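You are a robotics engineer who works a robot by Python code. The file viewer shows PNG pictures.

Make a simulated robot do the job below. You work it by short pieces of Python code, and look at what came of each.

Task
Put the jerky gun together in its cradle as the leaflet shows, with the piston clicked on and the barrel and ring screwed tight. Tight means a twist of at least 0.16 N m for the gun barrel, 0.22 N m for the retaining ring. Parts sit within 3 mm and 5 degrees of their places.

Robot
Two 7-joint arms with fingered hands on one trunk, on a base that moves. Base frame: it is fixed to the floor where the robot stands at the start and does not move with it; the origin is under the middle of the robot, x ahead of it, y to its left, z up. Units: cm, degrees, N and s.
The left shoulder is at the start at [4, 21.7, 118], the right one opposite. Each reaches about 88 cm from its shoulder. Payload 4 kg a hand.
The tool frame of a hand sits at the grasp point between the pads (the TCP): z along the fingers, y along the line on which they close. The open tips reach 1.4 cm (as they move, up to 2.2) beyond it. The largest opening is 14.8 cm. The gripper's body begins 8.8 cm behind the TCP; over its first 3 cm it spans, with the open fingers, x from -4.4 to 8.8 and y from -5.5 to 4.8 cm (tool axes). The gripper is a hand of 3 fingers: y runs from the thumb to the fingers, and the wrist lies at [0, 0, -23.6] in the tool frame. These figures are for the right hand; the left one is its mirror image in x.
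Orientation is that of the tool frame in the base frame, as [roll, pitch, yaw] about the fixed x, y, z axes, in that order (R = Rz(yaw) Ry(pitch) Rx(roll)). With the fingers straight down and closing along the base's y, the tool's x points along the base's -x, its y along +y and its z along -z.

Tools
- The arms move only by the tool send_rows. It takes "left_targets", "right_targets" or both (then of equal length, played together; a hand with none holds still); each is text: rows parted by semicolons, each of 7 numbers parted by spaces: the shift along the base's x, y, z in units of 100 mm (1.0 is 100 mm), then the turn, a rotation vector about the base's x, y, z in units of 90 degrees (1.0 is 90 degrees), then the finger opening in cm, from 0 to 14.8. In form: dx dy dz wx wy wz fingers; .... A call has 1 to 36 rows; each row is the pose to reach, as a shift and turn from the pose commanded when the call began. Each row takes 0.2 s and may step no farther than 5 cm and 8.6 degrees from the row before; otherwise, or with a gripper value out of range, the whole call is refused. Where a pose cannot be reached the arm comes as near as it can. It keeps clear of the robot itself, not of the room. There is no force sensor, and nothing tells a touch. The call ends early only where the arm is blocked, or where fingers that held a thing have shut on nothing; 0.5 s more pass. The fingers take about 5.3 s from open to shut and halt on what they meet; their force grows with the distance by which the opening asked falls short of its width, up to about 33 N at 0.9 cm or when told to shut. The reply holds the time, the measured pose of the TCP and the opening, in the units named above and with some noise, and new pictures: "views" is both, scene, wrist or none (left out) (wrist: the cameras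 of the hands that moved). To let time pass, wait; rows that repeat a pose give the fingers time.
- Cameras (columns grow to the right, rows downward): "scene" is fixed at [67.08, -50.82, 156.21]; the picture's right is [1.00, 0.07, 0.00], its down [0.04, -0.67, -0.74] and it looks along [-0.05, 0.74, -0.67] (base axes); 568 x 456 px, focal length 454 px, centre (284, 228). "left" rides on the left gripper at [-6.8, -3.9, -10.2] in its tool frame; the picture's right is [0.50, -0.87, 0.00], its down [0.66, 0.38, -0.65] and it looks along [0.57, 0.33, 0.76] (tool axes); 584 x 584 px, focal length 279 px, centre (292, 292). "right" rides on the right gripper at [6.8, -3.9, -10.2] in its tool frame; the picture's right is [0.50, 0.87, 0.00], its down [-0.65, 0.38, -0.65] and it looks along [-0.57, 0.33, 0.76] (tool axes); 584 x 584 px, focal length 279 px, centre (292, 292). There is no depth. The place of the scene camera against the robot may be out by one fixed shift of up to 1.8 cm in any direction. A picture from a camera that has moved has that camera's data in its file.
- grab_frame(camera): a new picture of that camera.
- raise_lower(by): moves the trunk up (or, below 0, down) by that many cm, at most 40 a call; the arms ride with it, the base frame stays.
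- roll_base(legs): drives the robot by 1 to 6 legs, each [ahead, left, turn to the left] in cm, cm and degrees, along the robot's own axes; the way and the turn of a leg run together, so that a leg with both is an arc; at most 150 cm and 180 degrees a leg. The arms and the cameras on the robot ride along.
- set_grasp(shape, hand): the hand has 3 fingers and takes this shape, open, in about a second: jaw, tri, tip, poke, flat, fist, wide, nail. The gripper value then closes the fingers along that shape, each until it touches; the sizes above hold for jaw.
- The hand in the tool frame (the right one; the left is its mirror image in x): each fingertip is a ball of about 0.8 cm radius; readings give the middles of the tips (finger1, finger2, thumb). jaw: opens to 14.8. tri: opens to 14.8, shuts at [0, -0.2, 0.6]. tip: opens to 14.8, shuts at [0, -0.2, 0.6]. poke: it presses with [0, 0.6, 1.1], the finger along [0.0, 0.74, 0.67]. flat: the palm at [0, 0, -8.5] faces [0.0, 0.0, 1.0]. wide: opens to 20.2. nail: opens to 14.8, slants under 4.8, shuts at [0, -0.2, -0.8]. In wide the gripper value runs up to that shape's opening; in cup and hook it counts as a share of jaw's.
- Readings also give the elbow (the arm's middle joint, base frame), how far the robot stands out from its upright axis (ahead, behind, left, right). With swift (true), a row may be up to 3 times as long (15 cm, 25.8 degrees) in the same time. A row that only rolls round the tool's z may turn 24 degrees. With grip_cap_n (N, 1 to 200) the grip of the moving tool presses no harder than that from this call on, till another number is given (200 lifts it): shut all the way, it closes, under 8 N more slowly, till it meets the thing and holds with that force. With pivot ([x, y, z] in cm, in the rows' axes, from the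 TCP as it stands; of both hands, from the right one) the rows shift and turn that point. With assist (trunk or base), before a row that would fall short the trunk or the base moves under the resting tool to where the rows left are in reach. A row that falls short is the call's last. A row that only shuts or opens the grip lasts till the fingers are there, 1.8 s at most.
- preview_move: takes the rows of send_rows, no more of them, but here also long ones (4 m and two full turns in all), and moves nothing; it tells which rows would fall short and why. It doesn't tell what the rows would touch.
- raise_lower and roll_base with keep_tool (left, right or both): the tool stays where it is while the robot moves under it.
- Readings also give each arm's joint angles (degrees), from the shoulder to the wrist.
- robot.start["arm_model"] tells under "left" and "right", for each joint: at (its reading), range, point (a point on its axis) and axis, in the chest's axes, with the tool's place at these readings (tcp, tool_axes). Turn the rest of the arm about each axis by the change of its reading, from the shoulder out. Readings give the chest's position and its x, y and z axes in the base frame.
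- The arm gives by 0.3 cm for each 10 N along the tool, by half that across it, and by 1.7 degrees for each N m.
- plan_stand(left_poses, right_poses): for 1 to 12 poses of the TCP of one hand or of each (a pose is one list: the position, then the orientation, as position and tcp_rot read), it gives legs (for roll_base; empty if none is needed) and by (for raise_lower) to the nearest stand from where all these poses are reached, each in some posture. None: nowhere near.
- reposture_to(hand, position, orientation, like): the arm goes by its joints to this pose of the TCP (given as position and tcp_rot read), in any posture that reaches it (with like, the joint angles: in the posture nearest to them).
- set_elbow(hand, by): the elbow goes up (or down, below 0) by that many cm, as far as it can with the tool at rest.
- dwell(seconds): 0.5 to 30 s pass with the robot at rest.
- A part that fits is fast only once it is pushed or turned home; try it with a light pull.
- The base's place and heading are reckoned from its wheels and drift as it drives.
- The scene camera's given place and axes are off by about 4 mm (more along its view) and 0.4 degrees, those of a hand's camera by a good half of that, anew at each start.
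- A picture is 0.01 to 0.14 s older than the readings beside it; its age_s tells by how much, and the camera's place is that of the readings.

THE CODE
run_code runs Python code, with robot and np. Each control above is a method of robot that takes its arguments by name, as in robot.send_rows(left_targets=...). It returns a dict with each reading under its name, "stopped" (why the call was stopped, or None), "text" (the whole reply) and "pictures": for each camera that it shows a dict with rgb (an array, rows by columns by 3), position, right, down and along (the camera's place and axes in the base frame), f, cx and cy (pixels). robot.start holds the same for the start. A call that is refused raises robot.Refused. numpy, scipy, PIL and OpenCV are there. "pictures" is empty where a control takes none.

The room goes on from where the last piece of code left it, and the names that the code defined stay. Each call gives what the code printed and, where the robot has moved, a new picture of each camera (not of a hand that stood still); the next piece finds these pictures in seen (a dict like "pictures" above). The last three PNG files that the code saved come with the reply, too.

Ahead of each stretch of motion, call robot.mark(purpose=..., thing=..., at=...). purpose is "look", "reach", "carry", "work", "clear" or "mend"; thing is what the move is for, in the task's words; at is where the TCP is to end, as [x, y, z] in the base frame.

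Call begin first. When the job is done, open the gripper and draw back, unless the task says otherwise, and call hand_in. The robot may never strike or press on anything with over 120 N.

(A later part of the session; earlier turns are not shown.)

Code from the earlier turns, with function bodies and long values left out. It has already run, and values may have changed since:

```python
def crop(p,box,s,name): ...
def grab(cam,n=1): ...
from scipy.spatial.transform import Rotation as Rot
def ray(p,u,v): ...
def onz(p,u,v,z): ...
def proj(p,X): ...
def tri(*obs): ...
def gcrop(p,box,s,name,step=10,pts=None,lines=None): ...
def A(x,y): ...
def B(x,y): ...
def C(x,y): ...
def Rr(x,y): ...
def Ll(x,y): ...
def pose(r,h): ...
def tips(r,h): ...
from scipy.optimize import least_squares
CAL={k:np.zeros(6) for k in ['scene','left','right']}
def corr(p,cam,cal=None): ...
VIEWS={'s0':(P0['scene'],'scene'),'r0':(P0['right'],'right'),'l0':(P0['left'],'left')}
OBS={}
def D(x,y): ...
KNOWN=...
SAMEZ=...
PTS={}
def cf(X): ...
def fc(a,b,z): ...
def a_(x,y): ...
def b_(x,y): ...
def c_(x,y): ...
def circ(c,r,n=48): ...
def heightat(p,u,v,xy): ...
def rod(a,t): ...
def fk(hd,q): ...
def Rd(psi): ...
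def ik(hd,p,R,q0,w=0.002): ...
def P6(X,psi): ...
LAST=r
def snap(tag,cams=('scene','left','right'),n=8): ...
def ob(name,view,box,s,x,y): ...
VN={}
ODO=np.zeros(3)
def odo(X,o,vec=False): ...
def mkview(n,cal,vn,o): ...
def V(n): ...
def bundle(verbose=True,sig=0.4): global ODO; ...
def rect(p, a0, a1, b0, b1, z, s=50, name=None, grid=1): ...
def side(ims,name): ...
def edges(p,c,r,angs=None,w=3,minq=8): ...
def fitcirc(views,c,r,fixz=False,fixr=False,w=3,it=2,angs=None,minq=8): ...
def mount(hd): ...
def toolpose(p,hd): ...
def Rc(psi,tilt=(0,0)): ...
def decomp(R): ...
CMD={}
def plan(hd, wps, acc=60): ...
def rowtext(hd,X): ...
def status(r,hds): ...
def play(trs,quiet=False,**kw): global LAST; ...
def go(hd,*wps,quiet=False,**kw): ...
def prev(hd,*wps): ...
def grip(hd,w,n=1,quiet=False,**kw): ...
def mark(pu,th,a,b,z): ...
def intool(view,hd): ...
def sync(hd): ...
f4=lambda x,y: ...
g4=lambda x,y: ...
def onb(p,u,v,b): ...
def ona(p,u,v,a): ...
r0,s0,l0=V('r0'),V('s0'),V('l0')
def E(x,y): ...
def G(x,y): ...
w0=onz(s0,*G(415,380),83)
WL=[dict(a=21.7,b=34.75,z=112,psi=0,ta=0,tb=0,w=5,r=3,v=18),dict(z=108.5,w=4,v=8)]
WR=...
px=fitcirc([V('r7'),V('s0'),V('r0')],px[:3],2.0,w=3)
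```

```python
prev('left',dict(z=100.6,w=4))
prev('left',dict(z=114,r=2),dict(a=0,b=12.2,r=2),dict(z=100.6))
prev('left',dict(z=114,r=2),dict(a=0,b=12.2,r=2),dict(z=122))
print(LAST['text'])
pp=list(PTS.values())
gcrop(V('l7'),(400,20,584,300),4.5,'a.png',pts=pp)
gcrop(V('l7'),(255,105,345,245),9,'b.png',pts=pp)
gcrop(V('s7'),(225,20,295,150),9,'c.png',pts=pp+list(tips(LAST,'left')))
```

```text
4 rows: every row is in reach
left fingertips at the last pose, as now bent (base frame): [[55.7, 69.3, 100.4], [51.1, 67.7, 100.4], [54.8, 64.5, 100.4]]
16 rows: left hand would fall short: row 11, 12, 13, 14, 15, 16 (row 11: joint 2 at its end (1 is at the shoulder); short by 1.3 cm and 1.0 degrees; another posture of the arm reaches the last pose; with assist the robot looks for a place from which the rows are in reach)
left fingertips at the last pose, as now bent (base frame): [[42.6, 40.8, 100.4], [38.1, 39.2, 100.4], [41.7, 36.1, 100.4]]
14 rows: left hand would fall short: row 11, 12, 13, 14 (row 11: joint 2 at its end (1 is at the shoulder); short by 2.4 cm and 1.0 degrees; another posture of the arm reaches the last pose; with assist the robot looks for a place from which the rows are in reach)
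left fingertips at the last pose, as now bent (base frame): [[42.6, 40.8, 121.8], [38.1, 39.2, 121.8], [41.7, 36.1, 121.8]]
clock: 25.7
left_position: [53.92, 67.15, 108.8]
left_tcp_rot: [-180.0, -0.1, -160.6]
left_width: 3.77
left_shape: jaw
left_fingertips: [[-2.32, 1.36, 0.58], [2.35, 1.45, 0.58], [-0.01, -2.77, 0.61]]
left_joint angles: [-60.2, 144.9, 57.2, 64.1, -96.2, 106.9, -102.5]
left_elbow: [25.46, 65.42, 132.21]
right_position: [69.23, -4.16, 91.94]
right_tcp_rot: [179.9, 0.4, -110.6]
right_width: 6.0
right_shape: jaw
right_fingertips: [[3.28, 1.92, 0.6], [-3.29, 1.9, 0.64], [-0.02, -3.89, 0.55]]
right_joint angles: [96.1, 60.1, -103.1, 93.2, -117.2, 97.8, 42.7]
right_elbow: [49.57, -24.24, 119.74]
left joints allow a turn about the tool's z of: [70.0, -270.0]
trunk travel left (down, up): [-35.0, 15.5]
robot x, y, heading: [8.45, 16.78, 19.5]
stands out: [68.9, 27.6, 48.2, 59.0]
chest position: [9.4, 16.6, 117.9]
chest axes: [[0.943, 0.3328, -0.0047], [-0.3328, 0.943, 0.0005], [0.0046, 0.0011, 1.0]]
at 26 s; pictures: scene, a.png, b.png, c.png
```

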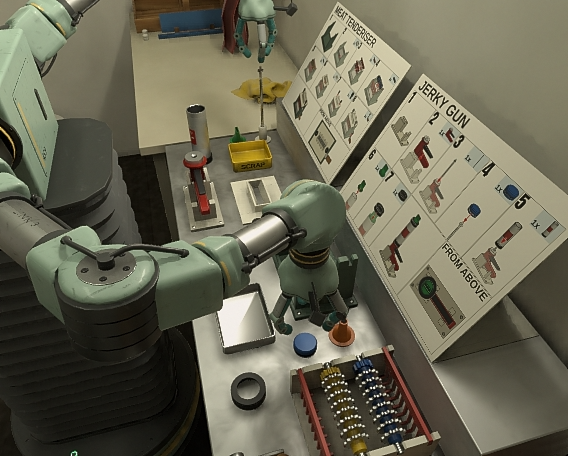

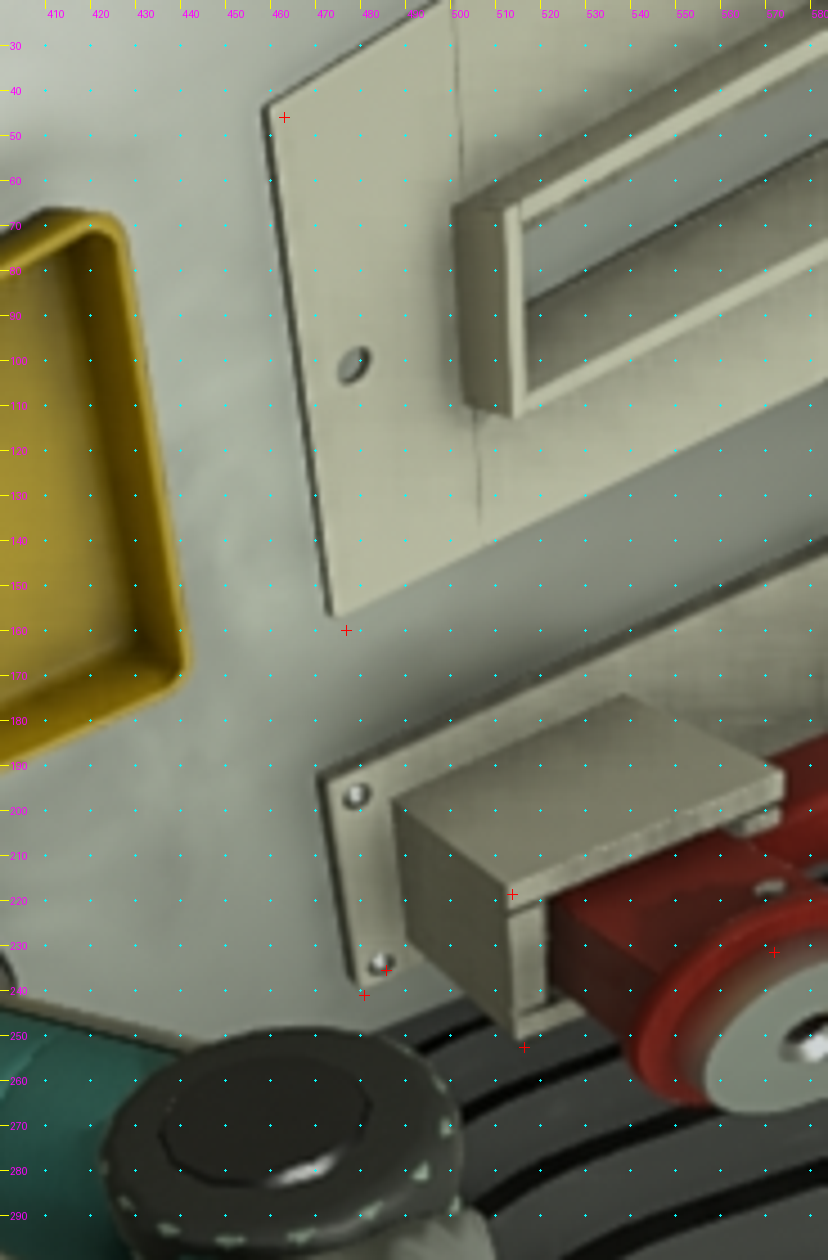

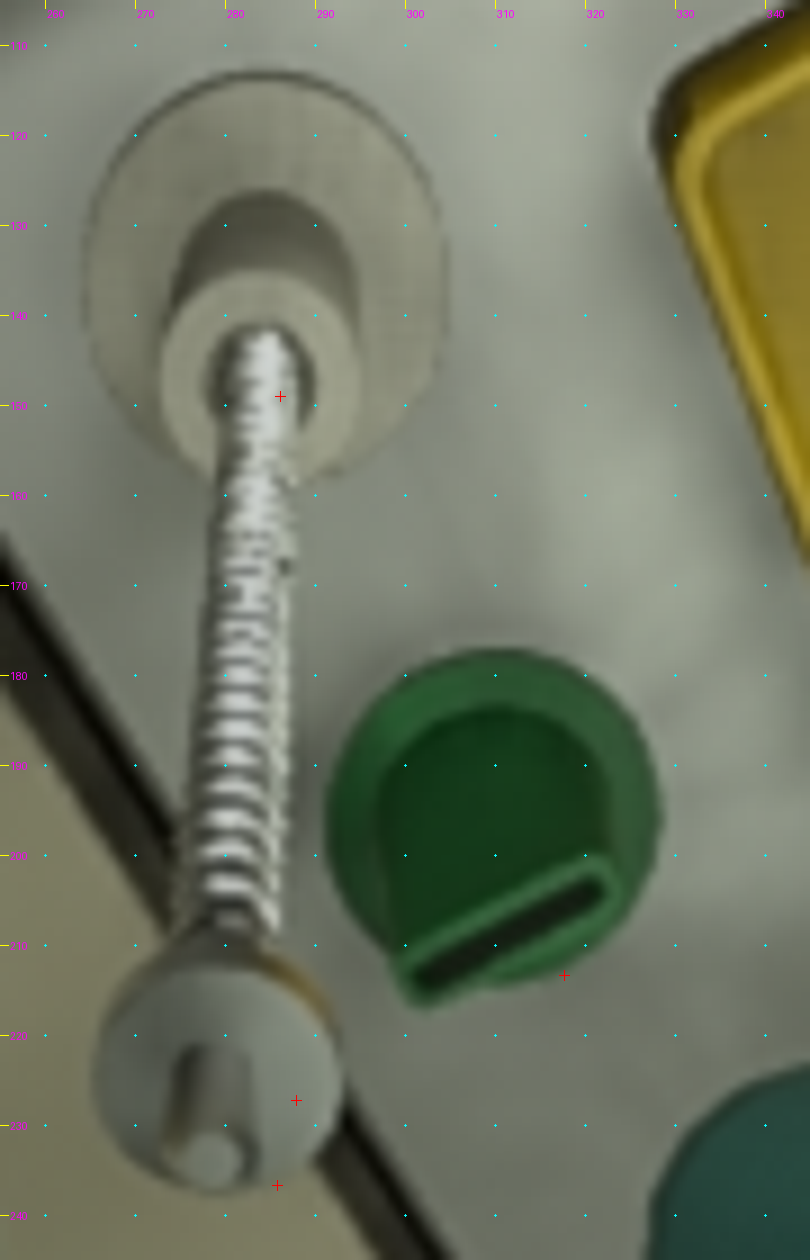

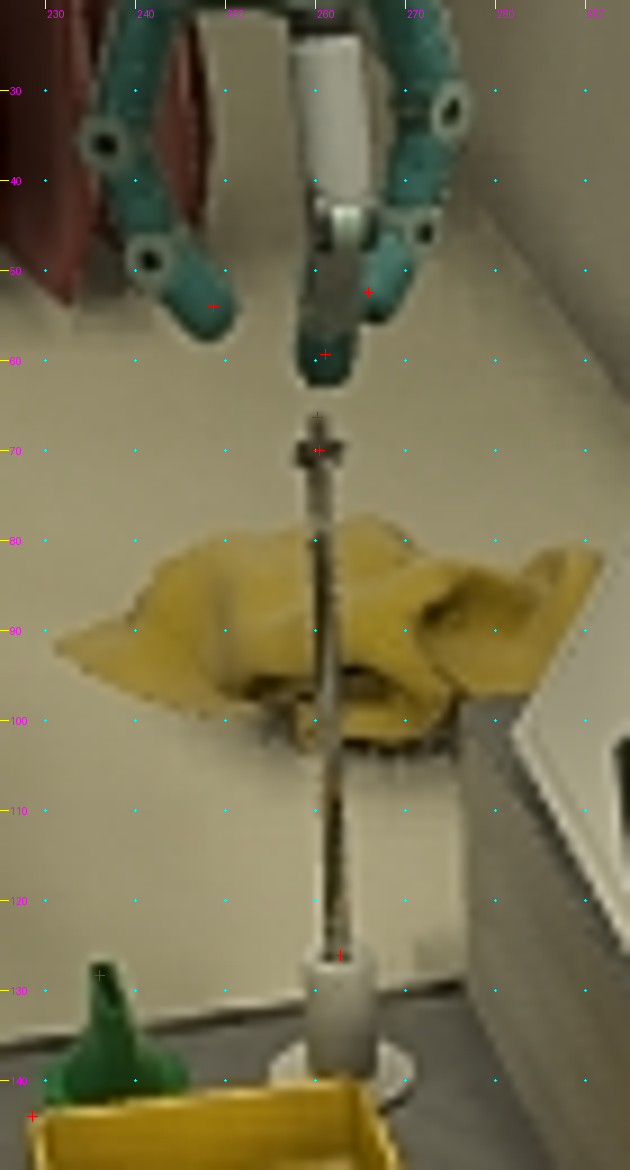

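```python
print(cf(LAST['chest position']))
T={'left':dict(rod=(21.7,34.9,100.6),rodup=(21.7,34.9,108),rodover=(0,12.2,114),rodin=(0,12.2,100),bar=(3,29.1,95),barup=(3,29.1,120),barover=(0,12.2,120),barin=(0,12.2,106),noz=(14,35,84.5),nozover=(0,12.2,113)),
'right':dict(pis=(12.6,-37.8,83.8),pisover=(0,12.2,109),ring=(.55,-43.9,83.8),ringover=(0,12.2,117),ringin=(0,12.2,109))}
for (a,bb,zc,th) in [(-37.4,-6,118,0),(-37.4,-9,118,0),(-37.4,-6,126,0),(-37.4,-2,118,-8),(-37.4,1.5,118,-12)]:
  print(a,bb,zc,th); Rz=Rot.from_euler('z',-th,degrees=True)
  for hd in T:
    for k,X in T[hd].items():
        q,e=ik(hd,Rz.apply(np.array(X)-[a,bb,zc]),Rd(0 if hd=='left' else 90),np.array([-30,115,45,90,-100,110,-80.]) if hd=='left' else np.array([95,20,-90,100,-118,105,60.]))
        print(' ',hd,k,np.round(q),round(e,2))
```

```text
[-37.26   1.37 117.9 ]
-37.4 -6 118 0
  left rod [ -63.  144.   37.   59.  -77.   88. -109.] 0.0
  left rodup [ -61.  143.   50.   53.  -93.  106. -117.] 0.0
  left rodover [-41. 140.  63. 118. -84.  98. -54.] 0.0
  left rodin [ -59.  138.   62.  128. -100.   84.  -36.] 0.0
  left bar [ -56.  118.   45.  117. -106.   85.  -67.] 0.0
  left barup [-27. 128.  47.  99. -95. 119. -95.] 0.0
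  left barover [-35. 142.  64. 110. -81. 106. -63.] 0.0
  left barin [-51. 139.  62. 125. -92.  89. -43.] 0.0
  left noz [-63. 144.  11.  86. -56.  42. -90.] 0.88
  left nozover [-42. 140.  63. 119. -84.  96. -52.] 0.0
  right pis [  85.   51. -102.   94. -120.   88.   19.] 0.0
  right pisover [ 109.  -15.  -85.   77. -110.  116.   55.] 0.0
  right ring [  85.   71. -105.  117. -126.   87.   22.] 0.0
  right ringover [ 119.  -16.  -83.   67. -106.  123.   45.] 0.0
  right ringin [ 109.  -15.  -85.   77. -110.  116.   55.] 0.0
-37.4 -9 118 0
  left rod [ -63.  144.   32.   54.  -73.   88. -116.] 0.01
  left rodup [ -62.  142.   49.   48.  -93.  108. -123.] 0.0
  left rodover [-39. 136.  61. 118. -85. 100. -58.] 0.0
  left rodin [ -57.  134.   59.  129. -101.   85.  -41.] 0.0
  left bar [ -54.  115.   43.  115. -107.   86.  -73.] 0.0
  left barup [ -25.  126.   43.   97.  -97.  120. -101.] 0.0
  left barover [-33. 139.  61. 110. -83. 109. -67.] 0.0
  left barin [-49. 134.  60. 125. -93.  90. -48.] 0.0
  left noz [-63. 144.   7.  82. -49.  42. -99.] 0.88
  left nozover [-40. 136.  61. 119. -86.  99. -57.] 0.0
  right pis [  85.   48. -102.   96. -121.   89.   23.] 0.0
  right pisover [ 113.  -20.  -90.   69. -103.  110.   54.] 0.07
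  right ring [  85.   68. -105.  120. -128.   88.   28.] 0.0
  right ringover [123. -20. -90.  61. -95. 115.  45.] 0.55
  right ringin [ 113.  -20.  -90.   69. -103.  110.   54.] 0.07
-37.4 -6 126 0
  left rod [ -63.  144.   24.   70.  -63.   64. -100.] 1.75
  left rodup [ -63.  144.   36.   59.  -75.   86. -109.] 0.0
  left rodover [-51. 139.  62. 125. -92.  89. -43.] 0.0
  left rodin [ -63.  144.   48.  129. -106.   67.  -25.] 0.0
  left bar [ -63.  122.   36.  116. -108.   67.  -57.] 0.0
  left barup [-35. 122.  47. 109. -97. 108. -84.] 0.0
  left barover [-43. 140.  63. 120. -85.  95. -51.] 0.0
  left barin [ -63.  138.   62.  129. -103.   83.  -34.] 0.0
  left noz [-63. 144.   4.  95. -58.  21. -78.] 6.44
  left nozover [-52. 139.  62. 126. -93.  88. -41.] 0.0
  right pis [  76.   48. -103.   87. -122.   79.   21.] 0.0
  right pisover [ 100.  -15.  -89.   82. -116.  110.   61.] 0.0
  right ring [  75.   67. -108.  110. -129.   74.   28.] 0.0
  right ringover [ 109.  -15.  -85.   77. -110.  116.   55.] 0.0
  right ringin [ 100.  -15.  -89.   82. -116.  110.   61.] 0.0
-37.4 -2 118 -8
  left rod [ -61.  129.   48.   74.  -95.   94. -105.] 0.0
  left rodup [ -53.  132.   46.   69.  -95.  104. -112.] 0.0
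  left rodover [-38. 137.  63. 122. -83.  98. -52.] 0.0
  left rodin [ -58.  136.   61.  133. -101.   85.  -33.] 0.0
  left bar [ -50.  110.   41.  126. -111.   88.  -66.] 0.0
  left barup [-20. 122.  45. 107. -97. 123. -95.] 0.0
  left barover [-32. 140.  63. 115. -80. 106. -61.] 0.0
  left barin [-49. 136.  62. 130. -91.  89. -41.] 0.0
  left noz [-63. 127.  24.  94. -86.  55. -81.] 0.0
  left nozover [-39. 137.  63. 124. -84.  96. -50.] 0.0
  right pis [  84.   42. -101.   83. -119.   89.   16.] 0.0
  right pisover [ 109.  -17.  -84.   79. -110.  116.   59.] 0.0
  right ring [  85.   63. -104.  107. -123.   87.   20.] 0.0
  right ringover [ 119.  -18.  -81.   69. -106.  123.   49.] 0.0
  right ringin [ 109.  -17.  -84.   79. -110.  116.   59.] 0.0
-37.4 1.5 118 -12
  left rod [ -57.  125.   46.   81.  -97.   93. -101.] 0.0
  left rodup [ -49.  128.   45.   77.  -97.  103. -109.] 0.0
  left rodover [-38. 139.  64. 124. -82.  97. -49.] 0.0
  left rodin [ -59.  137.   63.  135. -101.   84.  -30.] 0.0
  left bar [ -49.  109.   41.  131. -113.   89.  -63.] 0.0
  left barup [-18. 121.  46. 111. -96. 124. -91.] 0.0
  left barover [-32. 140.  64. 116. -78. 105. -59.] 0.0
  left barin [-49. 137.  63. 131. -91.  88. -38.] 0.0
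  left noz [-63. 121.  28. 100. -96.  60. -76.] 0.0
  left nozover [-39. 138.  64. 125. -83.  95. -48.] 0.0
  right pis [  84.   38. -100.   75. -118.   90.   11.] 0.0
  right pisover [ 109.  -15.  -83.   83. -110.  115.   61.] 0.0
  right ring [  85.   59. -103.  100. -121.   87.   16.] 0.0
  right ringover [ 119.  -16.  -80.   74. -106.  122.   52.] 0.0
  right ringin [ 109.  -15.  -83.   83. -110.  115.   61.] 0.0
at 26 s; pictures: none, as the robot has not moved
```

```python
mark('reach','rod',21.7,34.9,100.6)
r=robot.roll_base(legs=[[0,0,-11]],keep_tool='both'); LAST=r; print(r['text'])
status(r,['left','right'])
snap('8')
for hd in CMD: sync(hd)
prev('left',dict(z=114,r=2),dict(a=0,b=12.2,r=2),dict(z=100.6))
prev('left',dict(z=114,r=2),dict(a=0,b=12.2,r=2),dict(z=122))
prev('left',dict(a=14,b=35,z=84.5))
prev('right',dict(z=110,r=2),dict(a=0,b=-10,z=117))
pp=list(PTS.values())
gcrop(V('l8'),(400,20,584,300),4.5,'a.png',pts=pp)
gcrop(V('l8'),(255,105,345,245),9,'b.png',pts=pp)
gcrop(V('s8'),(225,20,295,150),9,'c.png',pts=pp+list(tips(LAST,'left')))
```

```text
clock: 28.1
left_position: [53.92, 67.15, 108.74]
left_tcp_rot: [179.9, 0.2, -161.0]
left_width: 3.77
left_shape: jaw
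left_fingertips: [[-2.32, 1.36, 0.58], [2.35, 1.45, 0.58], [-0.01, -2.77, 0.61]]
left_joint angles: [-50.7, 127.8, 51.0, 77.4, -101.3, 108.1, -97.0]
left_elbow: [25.27, 68.42, 131.83]
right_position: [69.19, -4.13, 91.97]
right_tcp_rot: [-179.7, 0.4, -110.6]
right_width: 6.0
right_shape: jaw
right_fingertips: [[3.28, 1.92, 0.6], [-3.29, 1.9, 0.64], [-0.02, -3.89, 0.55]]
right_joint angles: [94.3, 42.6, -101.6, 82.5, -115.7, 97.5, 38.5]
right_elbow: [47.51, -22.5, 119.21]
trunk travel left (down, up): [-35.1, 15.5]
robot x, y, heading: [8.88, 16.25, 8.2]
stands out: [63.7, 27.6, 56.7, 51.5]
chest position: [9.4, 16.62, 117.88]
chest axes: [[0.9894, 0.1452, -0.0047], [-0.1452, 0.9894, -0.0006], [0.0045, 0.0012, 1.0]]
left cmd [ 21.7   34.75 108.5    0.     0.     0.     4.  ] 
   read [ 21.42  34.45 108.74] -0.22 [ 0.1 -0.2] w 3.77 | cam [ 21.43  34.55 108.7 ] -0.32 [ 0.14 -0.19] 
   tips [[-2.32, 1.36, 0.58], [2.35, 1.45, 0.58], [-0.01, -2.77, 0.61]] q [-50.7, 127.8, 51.0, 77.4, -101.3, 108.1, -97.0]
right cmd [ 12.5 -37.7  92.   50.    0.    0.    6. ] 
   read [ 12.37 -37.89  91.97] 50.18 [ 0.12 -0.49] w 6.0 | cam [ 12.48 -37.81  91.87] 50.21 [-0.15 -0.37] 
   tips [[3.28, 1.92, 0.6], [-3.29, 1.9, 0.64], [-0.02, -3.89, 0.55]] q [94.3, 42.6, -101.6, 82.5, -115.7, 97.5, 38.5]
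   t 28.1 stopped None chest [9.4, 16.62, 117.88]
15 rows: every row is in reach
left fingertips at the last pose, as now bent (base frame): [[42.9, 41.0, 100.2], [38.3, 39.4, 100.2], [41.9, 36.2, 100.2]]
14 rows: every row is in reach
left fingertips at the last pose, as now bent (base frame): [[42.9, 41.0, 121.6], [38.3, 39.4, 121.6], [41.9, 36.2, 121.6]]
9 rows: every row is in reach
left fingertips at the last pose, as now bent (base frame): [[48.6, 67.1, 84.1], [44.0, 65.5, 84.1], [47.7, 62.3, 84.1]]
16 rows: every row is in reach
right fingertips at the last pose, as now bent (base frame): [[45.2, 15.7, 116.5], [47.5, 21.8, 116.5], [51.7, 16.7, 116.5]]
at 28 s; pictures: scene, a.png, b.png, c.png
```

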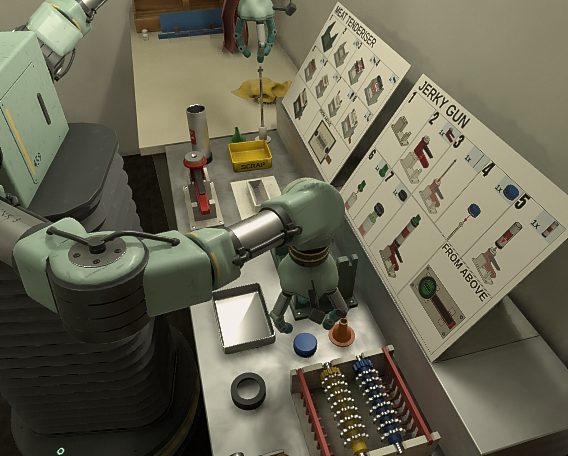

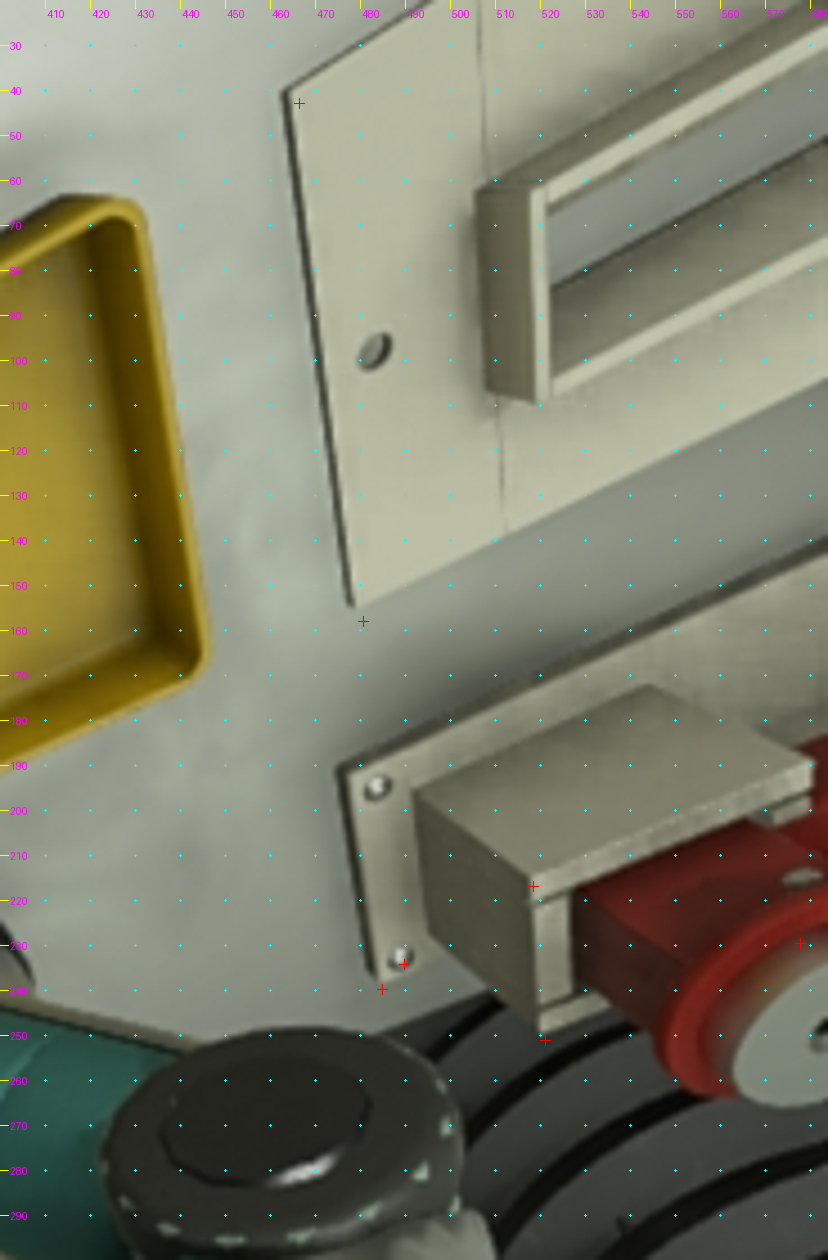

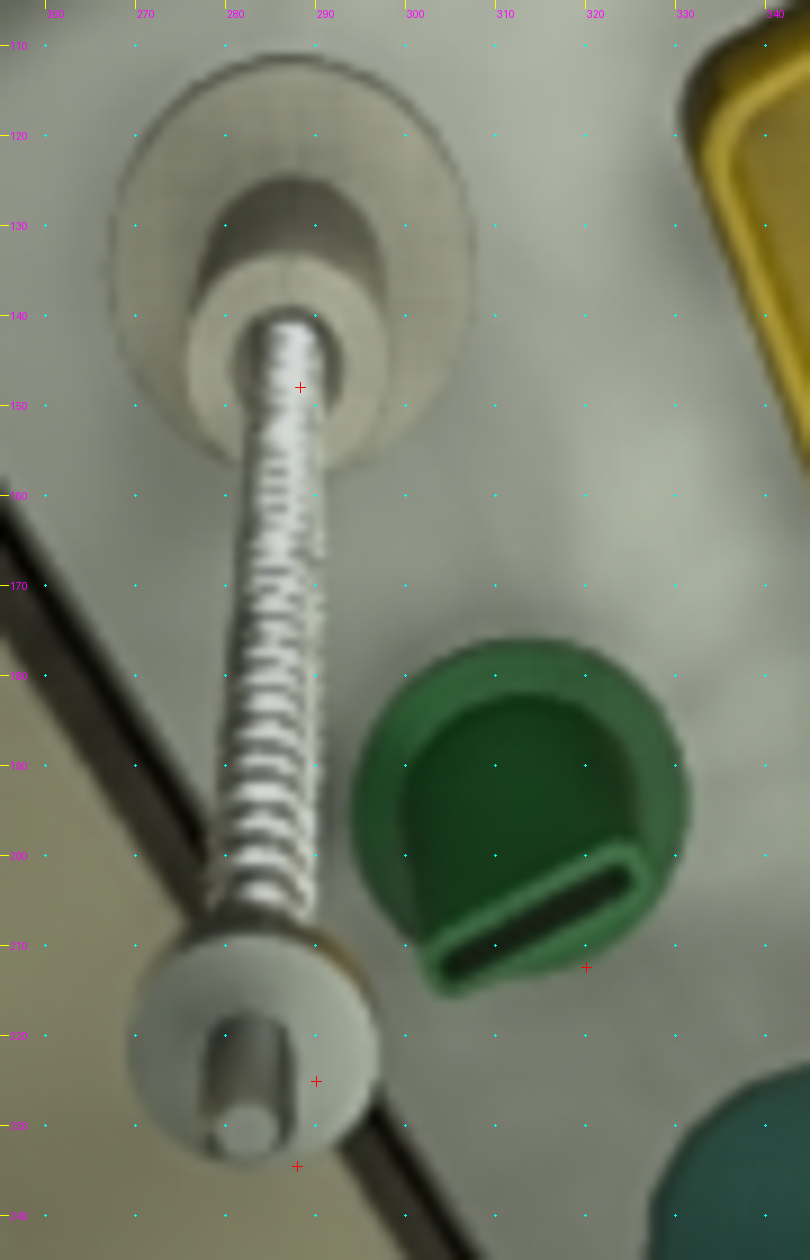

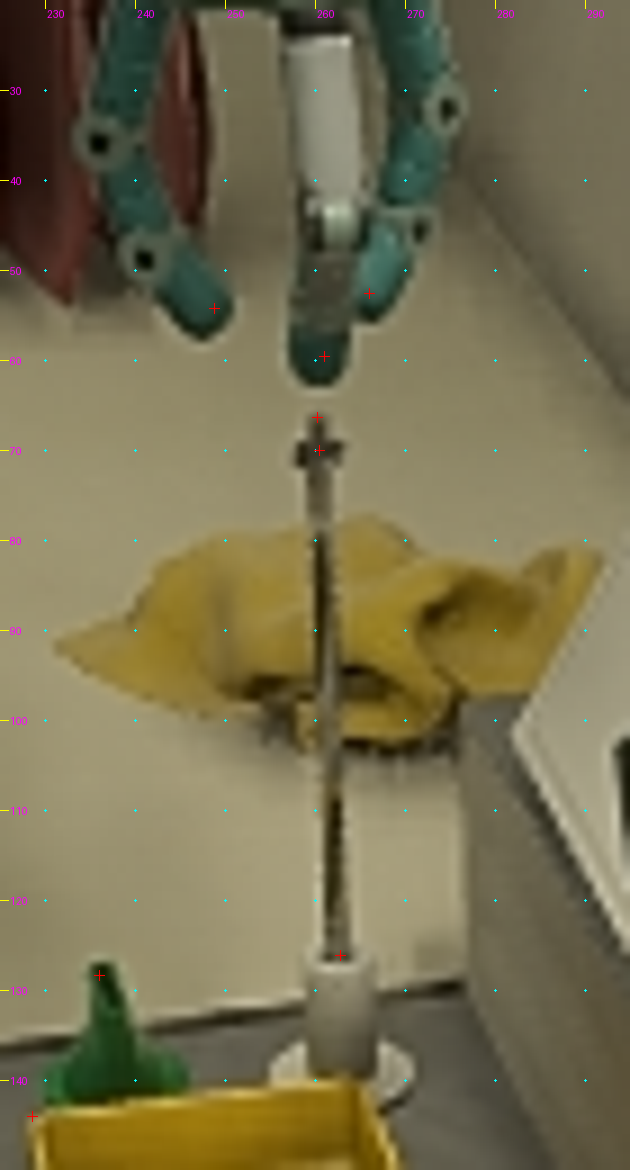

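```python
for v,d in {'l7':{'lid corner2':(267,107),'lid corner':(333,618),'screw far':(381,964),'screw4':(356,795),'w5':(507,885),'wall far corner':(517,1040),'plate far corner':(358,987),'lidhole2':(354,365)},
 'l8':{'lid corner2':(287,93),'lid corner':(354,608),'screw far':(401,957),'screw4':(377,787),'w5':(532,877),'wall far corner':(540,1033),'plate far corner':(379,982),'lidhole2':(375,352)}}.items():
    for k,q in d.items(): ob(k,v,(400,20),4.5,*q)
for v,d in {'l7':{'holder top':(261,380),'rod top':(213,1160),'rod collar':(218,1078),'noz top':(509,932)},'l8':{'holder top':(288,363),'rod top':(246,1131),'rod collar':(252,1050),'noz top':(537,921)}}.items():
    for k,q in d.items(): ob(k,v,(255,105),9,*q)
ob('lidhole2','r1',(265,190),5.5,138,236); OBS['screw4']['s0']=c_(486,320); SAMEZ[0].append('screw4'); SAMEZ[2].append('lidhole2')
OBS['rod collar']['s0']=C(769,134)
tl8=tips(LAST,'left'); p_,R_=toolpose(VIEWS['l8'][0],'left'); tl8=(tl8+p_+R_.apply(np.array(LAST['left_fingertips'])))/2
KNOWN+=[('s8',tl8[1],(225+204/9,20+308/9)),('s8',tl8[2],(225+318/9,20+356/9))]
ODO=np.concatenate([ODO,[0,0,0]])
def odog(X,o,g,vec=False):
    if g==0: X=odo(X,o[:3],vec)
    if g<=1: X=odo(X,o[3:],vec)
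    return X
import re
def grp(n): k=int(re.findall(r'\d+',n)[0]); return 0 if k==0 else 1 if k<8 else 2
def mkview(n,cal,vn,o):
    p,c=VIEWS[n]; q=corr(p,c,{c:cal[c]+vn.get(n,0)})
    if c!='scene' and grp(n)<2:
        q['position']=odog(q['position'],o,grp(n))
        for k in('right','down','along'): q[k]=odog(q[k],o,grp(n),True)
    return q
def toolcam(hd,cal=None,rgb=None):
    t,M=mount(hd); return corr(dict(position=t,right=M[:,0],down=M[:,1],along=M[:,2],f=279.1,cx=292.,cy=292.,rgb=rgb),hd,cal)
def intool(view,hd): return toolcam(hd,None,VIEWS[view][0]['rgb'])
# fingertip column seen by own camera
SELF=[('right',[-3.98,2.3,.6],289.0),('left',[2.38,1.375,.6],170+542/4.5)]
def bundle(verbose=True,sig=0.4):
    global ODO
    names=[k for k in OBS if len(OBS[k])>1]
    X0=[PTS[k] if k in PTS else tri(*[(V(v),*uv) for v,uv in OBS[k].items()])[0] for k in names]
    cams=['scene','left','right']
    used=sorted({v for k in names for v in OBS[k]}|{k[0] for k in KNOWN}); hv=[v for v in used if v[0]!='s']
    pri=np.array([1.2]*3+[.3]*3+([.15,.15,.25]+[.17]*3)*2+[.2,.2,.3]+[.1,.1,.2]+([.07]*3+[.1]*3)*len(hv)); n0=len(pri)
    def f(x,det=False):
        cal={c:x[6*i:6*i+6] for i,c in enumerate(cams)}; o=x[18:24]; vn=dict(zip(hv,x[24:n0].reshape(-1,6)))
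        vs={n:mkview(n,cal,vn,o) for n in used}
        X=dict(zip(names,x[n0:].reshape(-1,3))); res=[x[:n0]/pri]; d={}
        for k in names:
            for v,uv in OBS[k].items():
                e=proj(vs[v],X[k])-uv; res.append(e/sig)
                if det: d.setdefault(k,[]).append((v,np.round(e,1).tolist()))
        for v,Y,uv in KNOWN:
            e=proj(vs[v],odog(Y,o,grp(v)))-uv; res.append(e/0.8)
            if det: d.setdefault('known',[]).append((v,np.round(e,1).tolist()))
        for hd,Y,u in SELF:
            e=proj(toolcam(hd,cal),Y)[0]-u; res.append([e/.7])
            if det: d['known'].append((hd,round(e,1)))
        for g in SAMEZ:
            g=[a for a in g if a in X]
            for a in g[1:]: res.append([(X[a][2]-X[g[0]][2])/0.03])
        if det: return X,d,cal,o,vn
        return np.concatenate(res)
    x0=np.concatenate([CAL[c] for c in cams]+[ODO]+[VN.get(v,np.zeros(6)) for v in hv]+X0)
    s=least_squares(f,x0,loss='soft_l1',f_scale=2,max_nfev=20)
    X,d,cal,ODO,vn=f(s.x,True); PTS.update(X); CAL.update(cal); VN.update(vn)
    print(CAL,ODO,VN)
    if verbose:
        for k in X: print(k,cf(X[k]),d[k])
        print(d['known'])
bundle()
```

```text
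{'scene': array([ 1.16,  1.41,  0.38, -0.16,  0.24, -0.03]), 'left': array([ 0.09, -0.03, -0.2 ,  0.02, -0.01, -0.03]), 'right': array([ 0.11, -0.16,  0.32,  0.23,  0.15, -0.05])} [-0.02  0.07  0.26  0.01  0.   -0.07] {'l0': array([-0.01, -0.01, -0.01,  0.09,  0.  , -0.06]), 'r0': array([-0.  , -0.02, -0.01,  0.03,  0.01, -0.03]), 'r1': array([ 0.  ,  0.02, -0.04,  0.  ,  0.01,  0.02]), 'r2': array([-0.05, -0.02,  0.08,  0.03, -0.  , -0.  ]), 'l7': array([ 0.05,  0.01,  0.  , -0.04, -0.01,  0.05]), 'l8': array([-0.01, -0.  , -0.01, -0.03,  0.01, -0.  ])}
screw near [-3.11  0.03 82.94] [('s0', [0.2, 0.0]), ('r0', [-0.1, -0.1]), ('r1', [-0.1, -0.1]), ('r2', [0.1, 0.2])]
screw far [-3.12 16.04 82.94] [('s0', [0.2, -0.5]), ('r0', [0.3, -0.4]), ('l0', [-0.1, -0.2]), ('r1', [0.0, -0.2]), ('l7', [-0.1, -0.2]), ('l8', [0.1, 0.0])]
plate corner [-3.85 -0.71 82.76] [('s0', [-0.1, -0.1]), ('r0', [-0.2, 0.0]), ('r1', [-0.0, -0.4]), ('r2', [-0.3, 0.3])]
lid corner [ 8.54 15.8  82.4 ] [('s0', [-0.0, -0.1]), ('r0', [0.1, 0.1]), ('r1', [0.2, 0.1]), ('r2', [-0.7, -0.5]), ('l7', [0.2, 0.3]), ('l8', [0.1, 0.3])]
lid hole [14.46 -0.33 82.4 ] [('s0', [0.2, 0.2]), ('r0', [0.0, -0.2]), ('r1', [0.1, 0.0])]
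head hole [ 4.18 -6.19 90.76] [('s0', [-0.2, -0.2]), ('r0', [0.0, 0.1]), ('r1', [0.1, -0.0]), ('r2', [-0.0, -0.1])]
knob [11.31 -5.54 86.  ] [('s0', [0.1, 0.0]), ('r0', [0.1, -0.0]), ('r1', [-0.0, -0.0])]
post corner [-2.59  1.9  87.47] [('s0', [-0.1, -0.2]), ('r0', [0.1, -0.1]), ('r1', [-0.1, -0.1]), ('r2', [-0.2, -0.0])]
wall corner [-2.6   9.26 88.73] [('s0', [0.1, -0.0]), ('r0', [0.0, 0.0]), ('r1', [-0.0, -0.1]), ('r2', [-0.0, 0.1])]
lid corner2 [20.53 15.71 82.39] [('s0', [0.2, 0.1]), ('r0', [-0.3, 0.5]), ('r1', [0.3, 0.2]), ('r2', [0.9, 0.2]), ('l7', [0.1, 0.0]), ('l8', [0.1, -0.2])]
barrel top [ 3.04 29.19 97.83] [('s0', [-0.1, -0.2]), ('l0', [0.1, 0.3]), ('r1', [-0.9, 0.2])]
noz top [14.46 35.44 86.63] [('s0', [0.6, 1.5]), ('l0', [0.1, -0.1]), ('r1', [-0.1, 0.5]), ('l7', [-0.0, 0.3]), ('l8', [-0.0, 0.2])]
tray corner [10.87 29.73 85.59] [('s0', [-0.2, 0.2]), ('l0', [-0.1, -0.0]), ('r1', [0.0, 0.0])]
wall far corner [-2.66 15.22 88.72] [('s0', [-0.1, -0.2]), ('l0', [0.0, -0.0]), ('r1', [0.3, 0.1]), ('l7', [-0.0, -0.1]), ('l8', [0.2, -0.0])]
plate far corner [-3.89 16.71 82.76] [('s0', [-0.2, 0.3]), ('l0', [-0.2, -0.0]), ('r1', [-0.2, -0.1]), ('l7', [-0.0, 0.1]), ('l8', [-0.1, -0.0])]
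piston top [ 12.5  -37.81  83.98] [('s0', [0.1, -0.1]), ('r0', [-0.0, -0.1])]
orange top [ 19.8  -37.53  87.36] [('s0', [-0.0, 0.0]), ('r0', [0.0, 0.0])]
screw3 [ 3.3   0.05 82.94] [('r1', [0.0, 0.0]), ('r0', [-0.0, -0.0])]
w5 [ 2.77 15.24 88.74] [('r1', [-0.2, 0.3]), ('r0', [-0.3, -0.4]), ('s0', [-0.4, 0.1]), ('l7', [0.0, 0.1]), ('l8', [-0.2, -0.0])]
p3 [-1.3   3.49 87.47] [('r1', [-0.1, 0.6]), ('r0', [0.1, 0.1]), ('r2', [0.5, -0.2])]
p5 [ 1.57  1.9  87.47] [('r1', [0.1, -0.2]), ('r0', [-0.0, 0.0]), ('r2', [-0.2, 0.0])]
mtscrew [ 13.62 -12.67  83.14] [('r1', [0.1, -0.0]), ('r0', [0.1, 0.1]), ('r2', [-0.0, -0.0])]
rod top [ 21.95  34.79 104.98] [('r1', [0.2, 0.1]), ('s0', [-0.1, -0.0]), ('l7', [0.0, -0.0]), ('l8', [0.0, -0.0])]
rod collar [ 22.    34.75 104.  ] [('r1', [0.5, 0.1]), ('s0', [0.0, -0.0]), ('l7', [0.1, -0.1]), ('l8', [-0.0, -0.1])]
holder top [22.1  34.77 86.93] [('r1', [-0.1, -0.3]), ('s0', [0.0, -0.4]), ('l7', [-0.1, -0.2]), ('l8', [0.0, 0.1])]
screw4 [ 3.3  16.07 82.94] [('l7', [0.0, -0.0]), ('l8', [-0.1, -0.0]), ('s0', [-0.0, 0.1])]
lidhole2 [14.53 14.65 82.41] [('l7', [-0.1, -0.1]), ('l8', [-0.1, -0.0]), ('r1', [-0.1, -0.3])]
[('s0', [-0.3, 0.6]), ('s0', [-0.3, 0.3]), ('s0', [0.1, -0.3]), ('s0', [-0.4, 0.5]), ('s0', [0.4, 0.1]), ('s8', [0.6, -0.2]), ('s8', [0.2, -0.2]), ('right', np.float64(0.4)), ('left', np.float64(-0.0))]
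at 28 s; pictures: none, as the robot has not moved
```

```python
mark('reach','rod',22.0,34.76,100.6)
go('left',dict(a=22.0,b=34.76,z=105.5,psi=0,ta=0,tb=0,r=1,v=8),dict(z=102.5,w=3.4,v=8),dict(z=100.6,w=2.2,v=8))
grip('left',0,grip_cap_n=14)
snap('9',('scene','left'))
gcrop(intool('l9','left'),(200,110,390,440),3.8,'a.png',step=20,pts=np.array(LAST['left_fingertips']))
gcrop(V('s9'),(225,20,295,150),9,'c.png',pts=list(tips(LAST,'left')))
```

```text
left cmd [ 22.    34.76 100.6    0.     0.     0.     2.2 ] 
   read [ 21.91  34.56 100.79] 0.18 [0.2 0. ] w 2.11 | cam [ 22.    34.58 100.71] 0.09 [ 0.03 -0.14] 
   tips [[-1.63, 0.94, 0.61], [1.55, 0.89, 0.68], [-0.03, -1.89, 0.54]] q [-55.6, 127.8, 43.9, 80.6, -94.0, 91.6, -88.8]
   t 30.9 stopped None chest [9.4, 16.61, 117.92]
left cmd [ 22.    34.76 100.6    0.     0.     0.     0.  ] 
   read [ 21.88  34.58 100.79] 0.18 [0.2 0. ] w 0.3 | cam [ 21.97  34.6  100.7 ] 0.09 [ 0.04 -0.12] 
   tips [[-0.91, 0.52, 0.61], [0.85, 0.38, 0.6], [-0.1, -0.76, 0.5]] q [-55.6, 127.8, 43.8, 80.7, -94.0, 91.6, -88.8]
   t 32.5 stopped None chest [9.41, 16.62, 117.91]
at 33 s; pictures: scene, left, a.png, c.png
```

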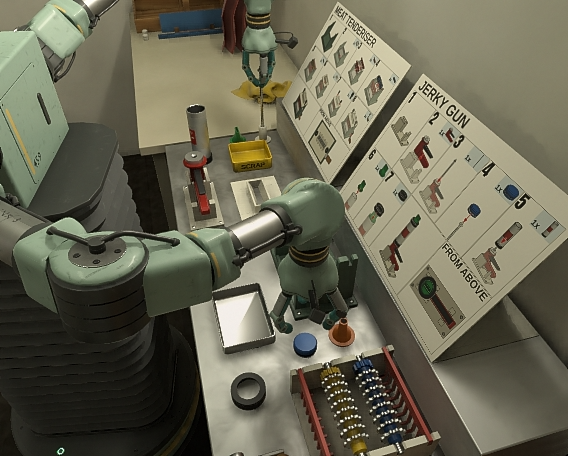

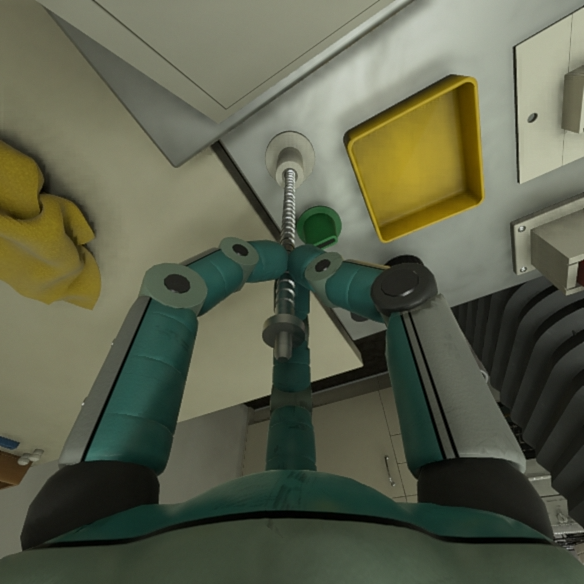

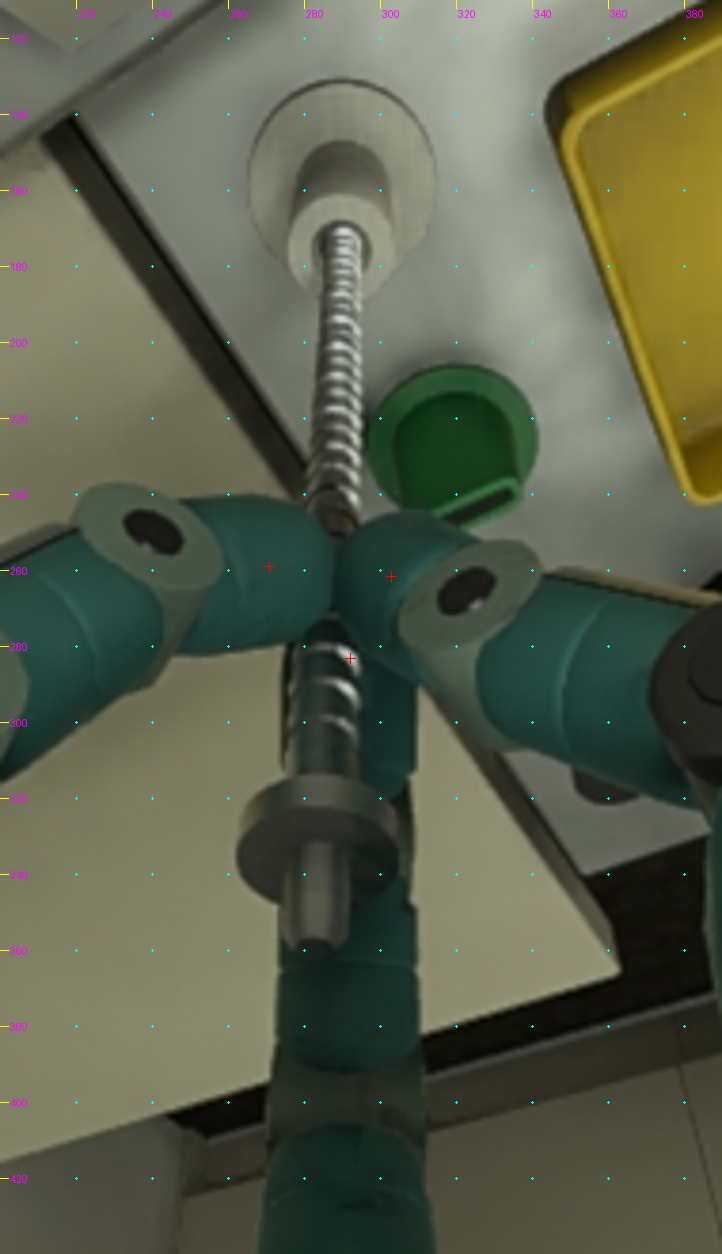

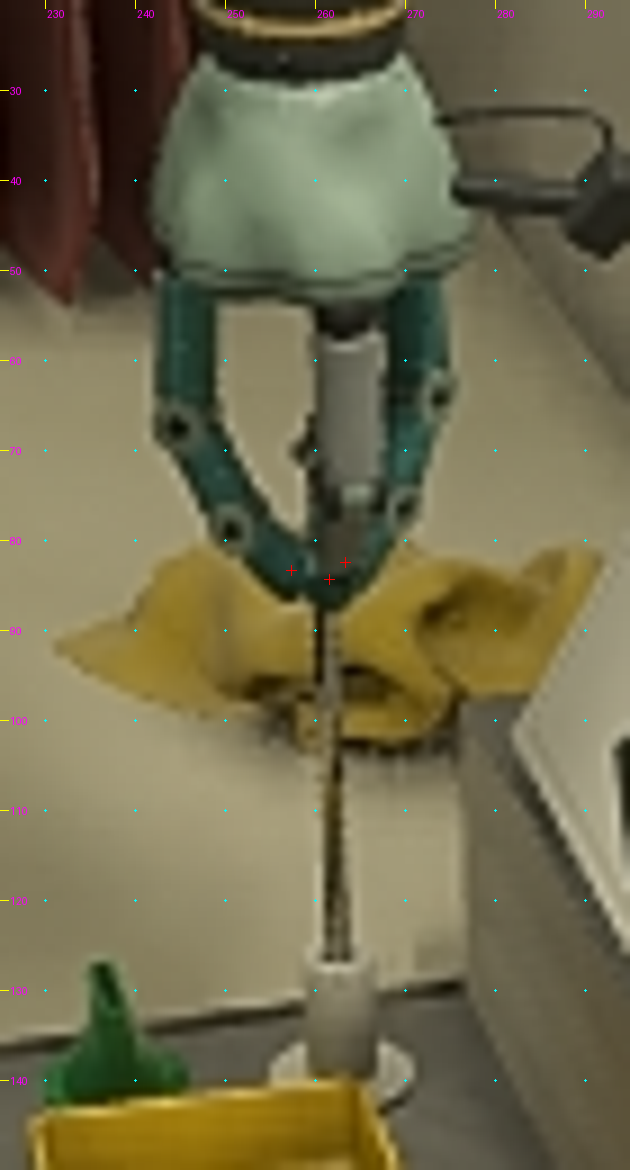

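```python
mark('carry','rod',0.07,12.2,100.9)
go('left',dict(z=106.5,v=8,r=0.5),dict(z=114.5,v=14,r=5),dict(a=0.1,b=12.35,z=114.3,psi=75,v=15))
snap('10',('scene','left'))
HT=fc(0.07,12.22,94.6)
gcrop(V('l10'),(230,110,350,380),4.6,'a.png',step=20,pts=[HT])
gcrop(V('s10'),(150,10,240,180),7,'c.png',pts=[HT]+list(tips(LAST,'left')))
gcrop(V('l10'),(255,120,325,190),14,'b.png',pts=[HT],lines=[circ(HT,2.17)])
```

```text
left cmd [  0.1   12.35 114.3   75.     0.     0.     0.  ] 
   read [ -0.01  11.87 114.58] 74.78 [-0.09  0.44] w 0.29 | cam [ -0.03  12.12 114.43] 74.78 [0.01 0.34] 
   tips [[-0.91, 0.52, 0.61], [0.85, 0.38, 0.6], [-0.1, -0.76, 0.5]] q [-36.2, 140.8, 62.8, 122.2, -79.1, 95.6, 36.0]
   t 37.0 stopped None chest [9.2, 16.48, 117.86]
at 37 s; pictures: scene, left, a.png, c.png, b.png
```

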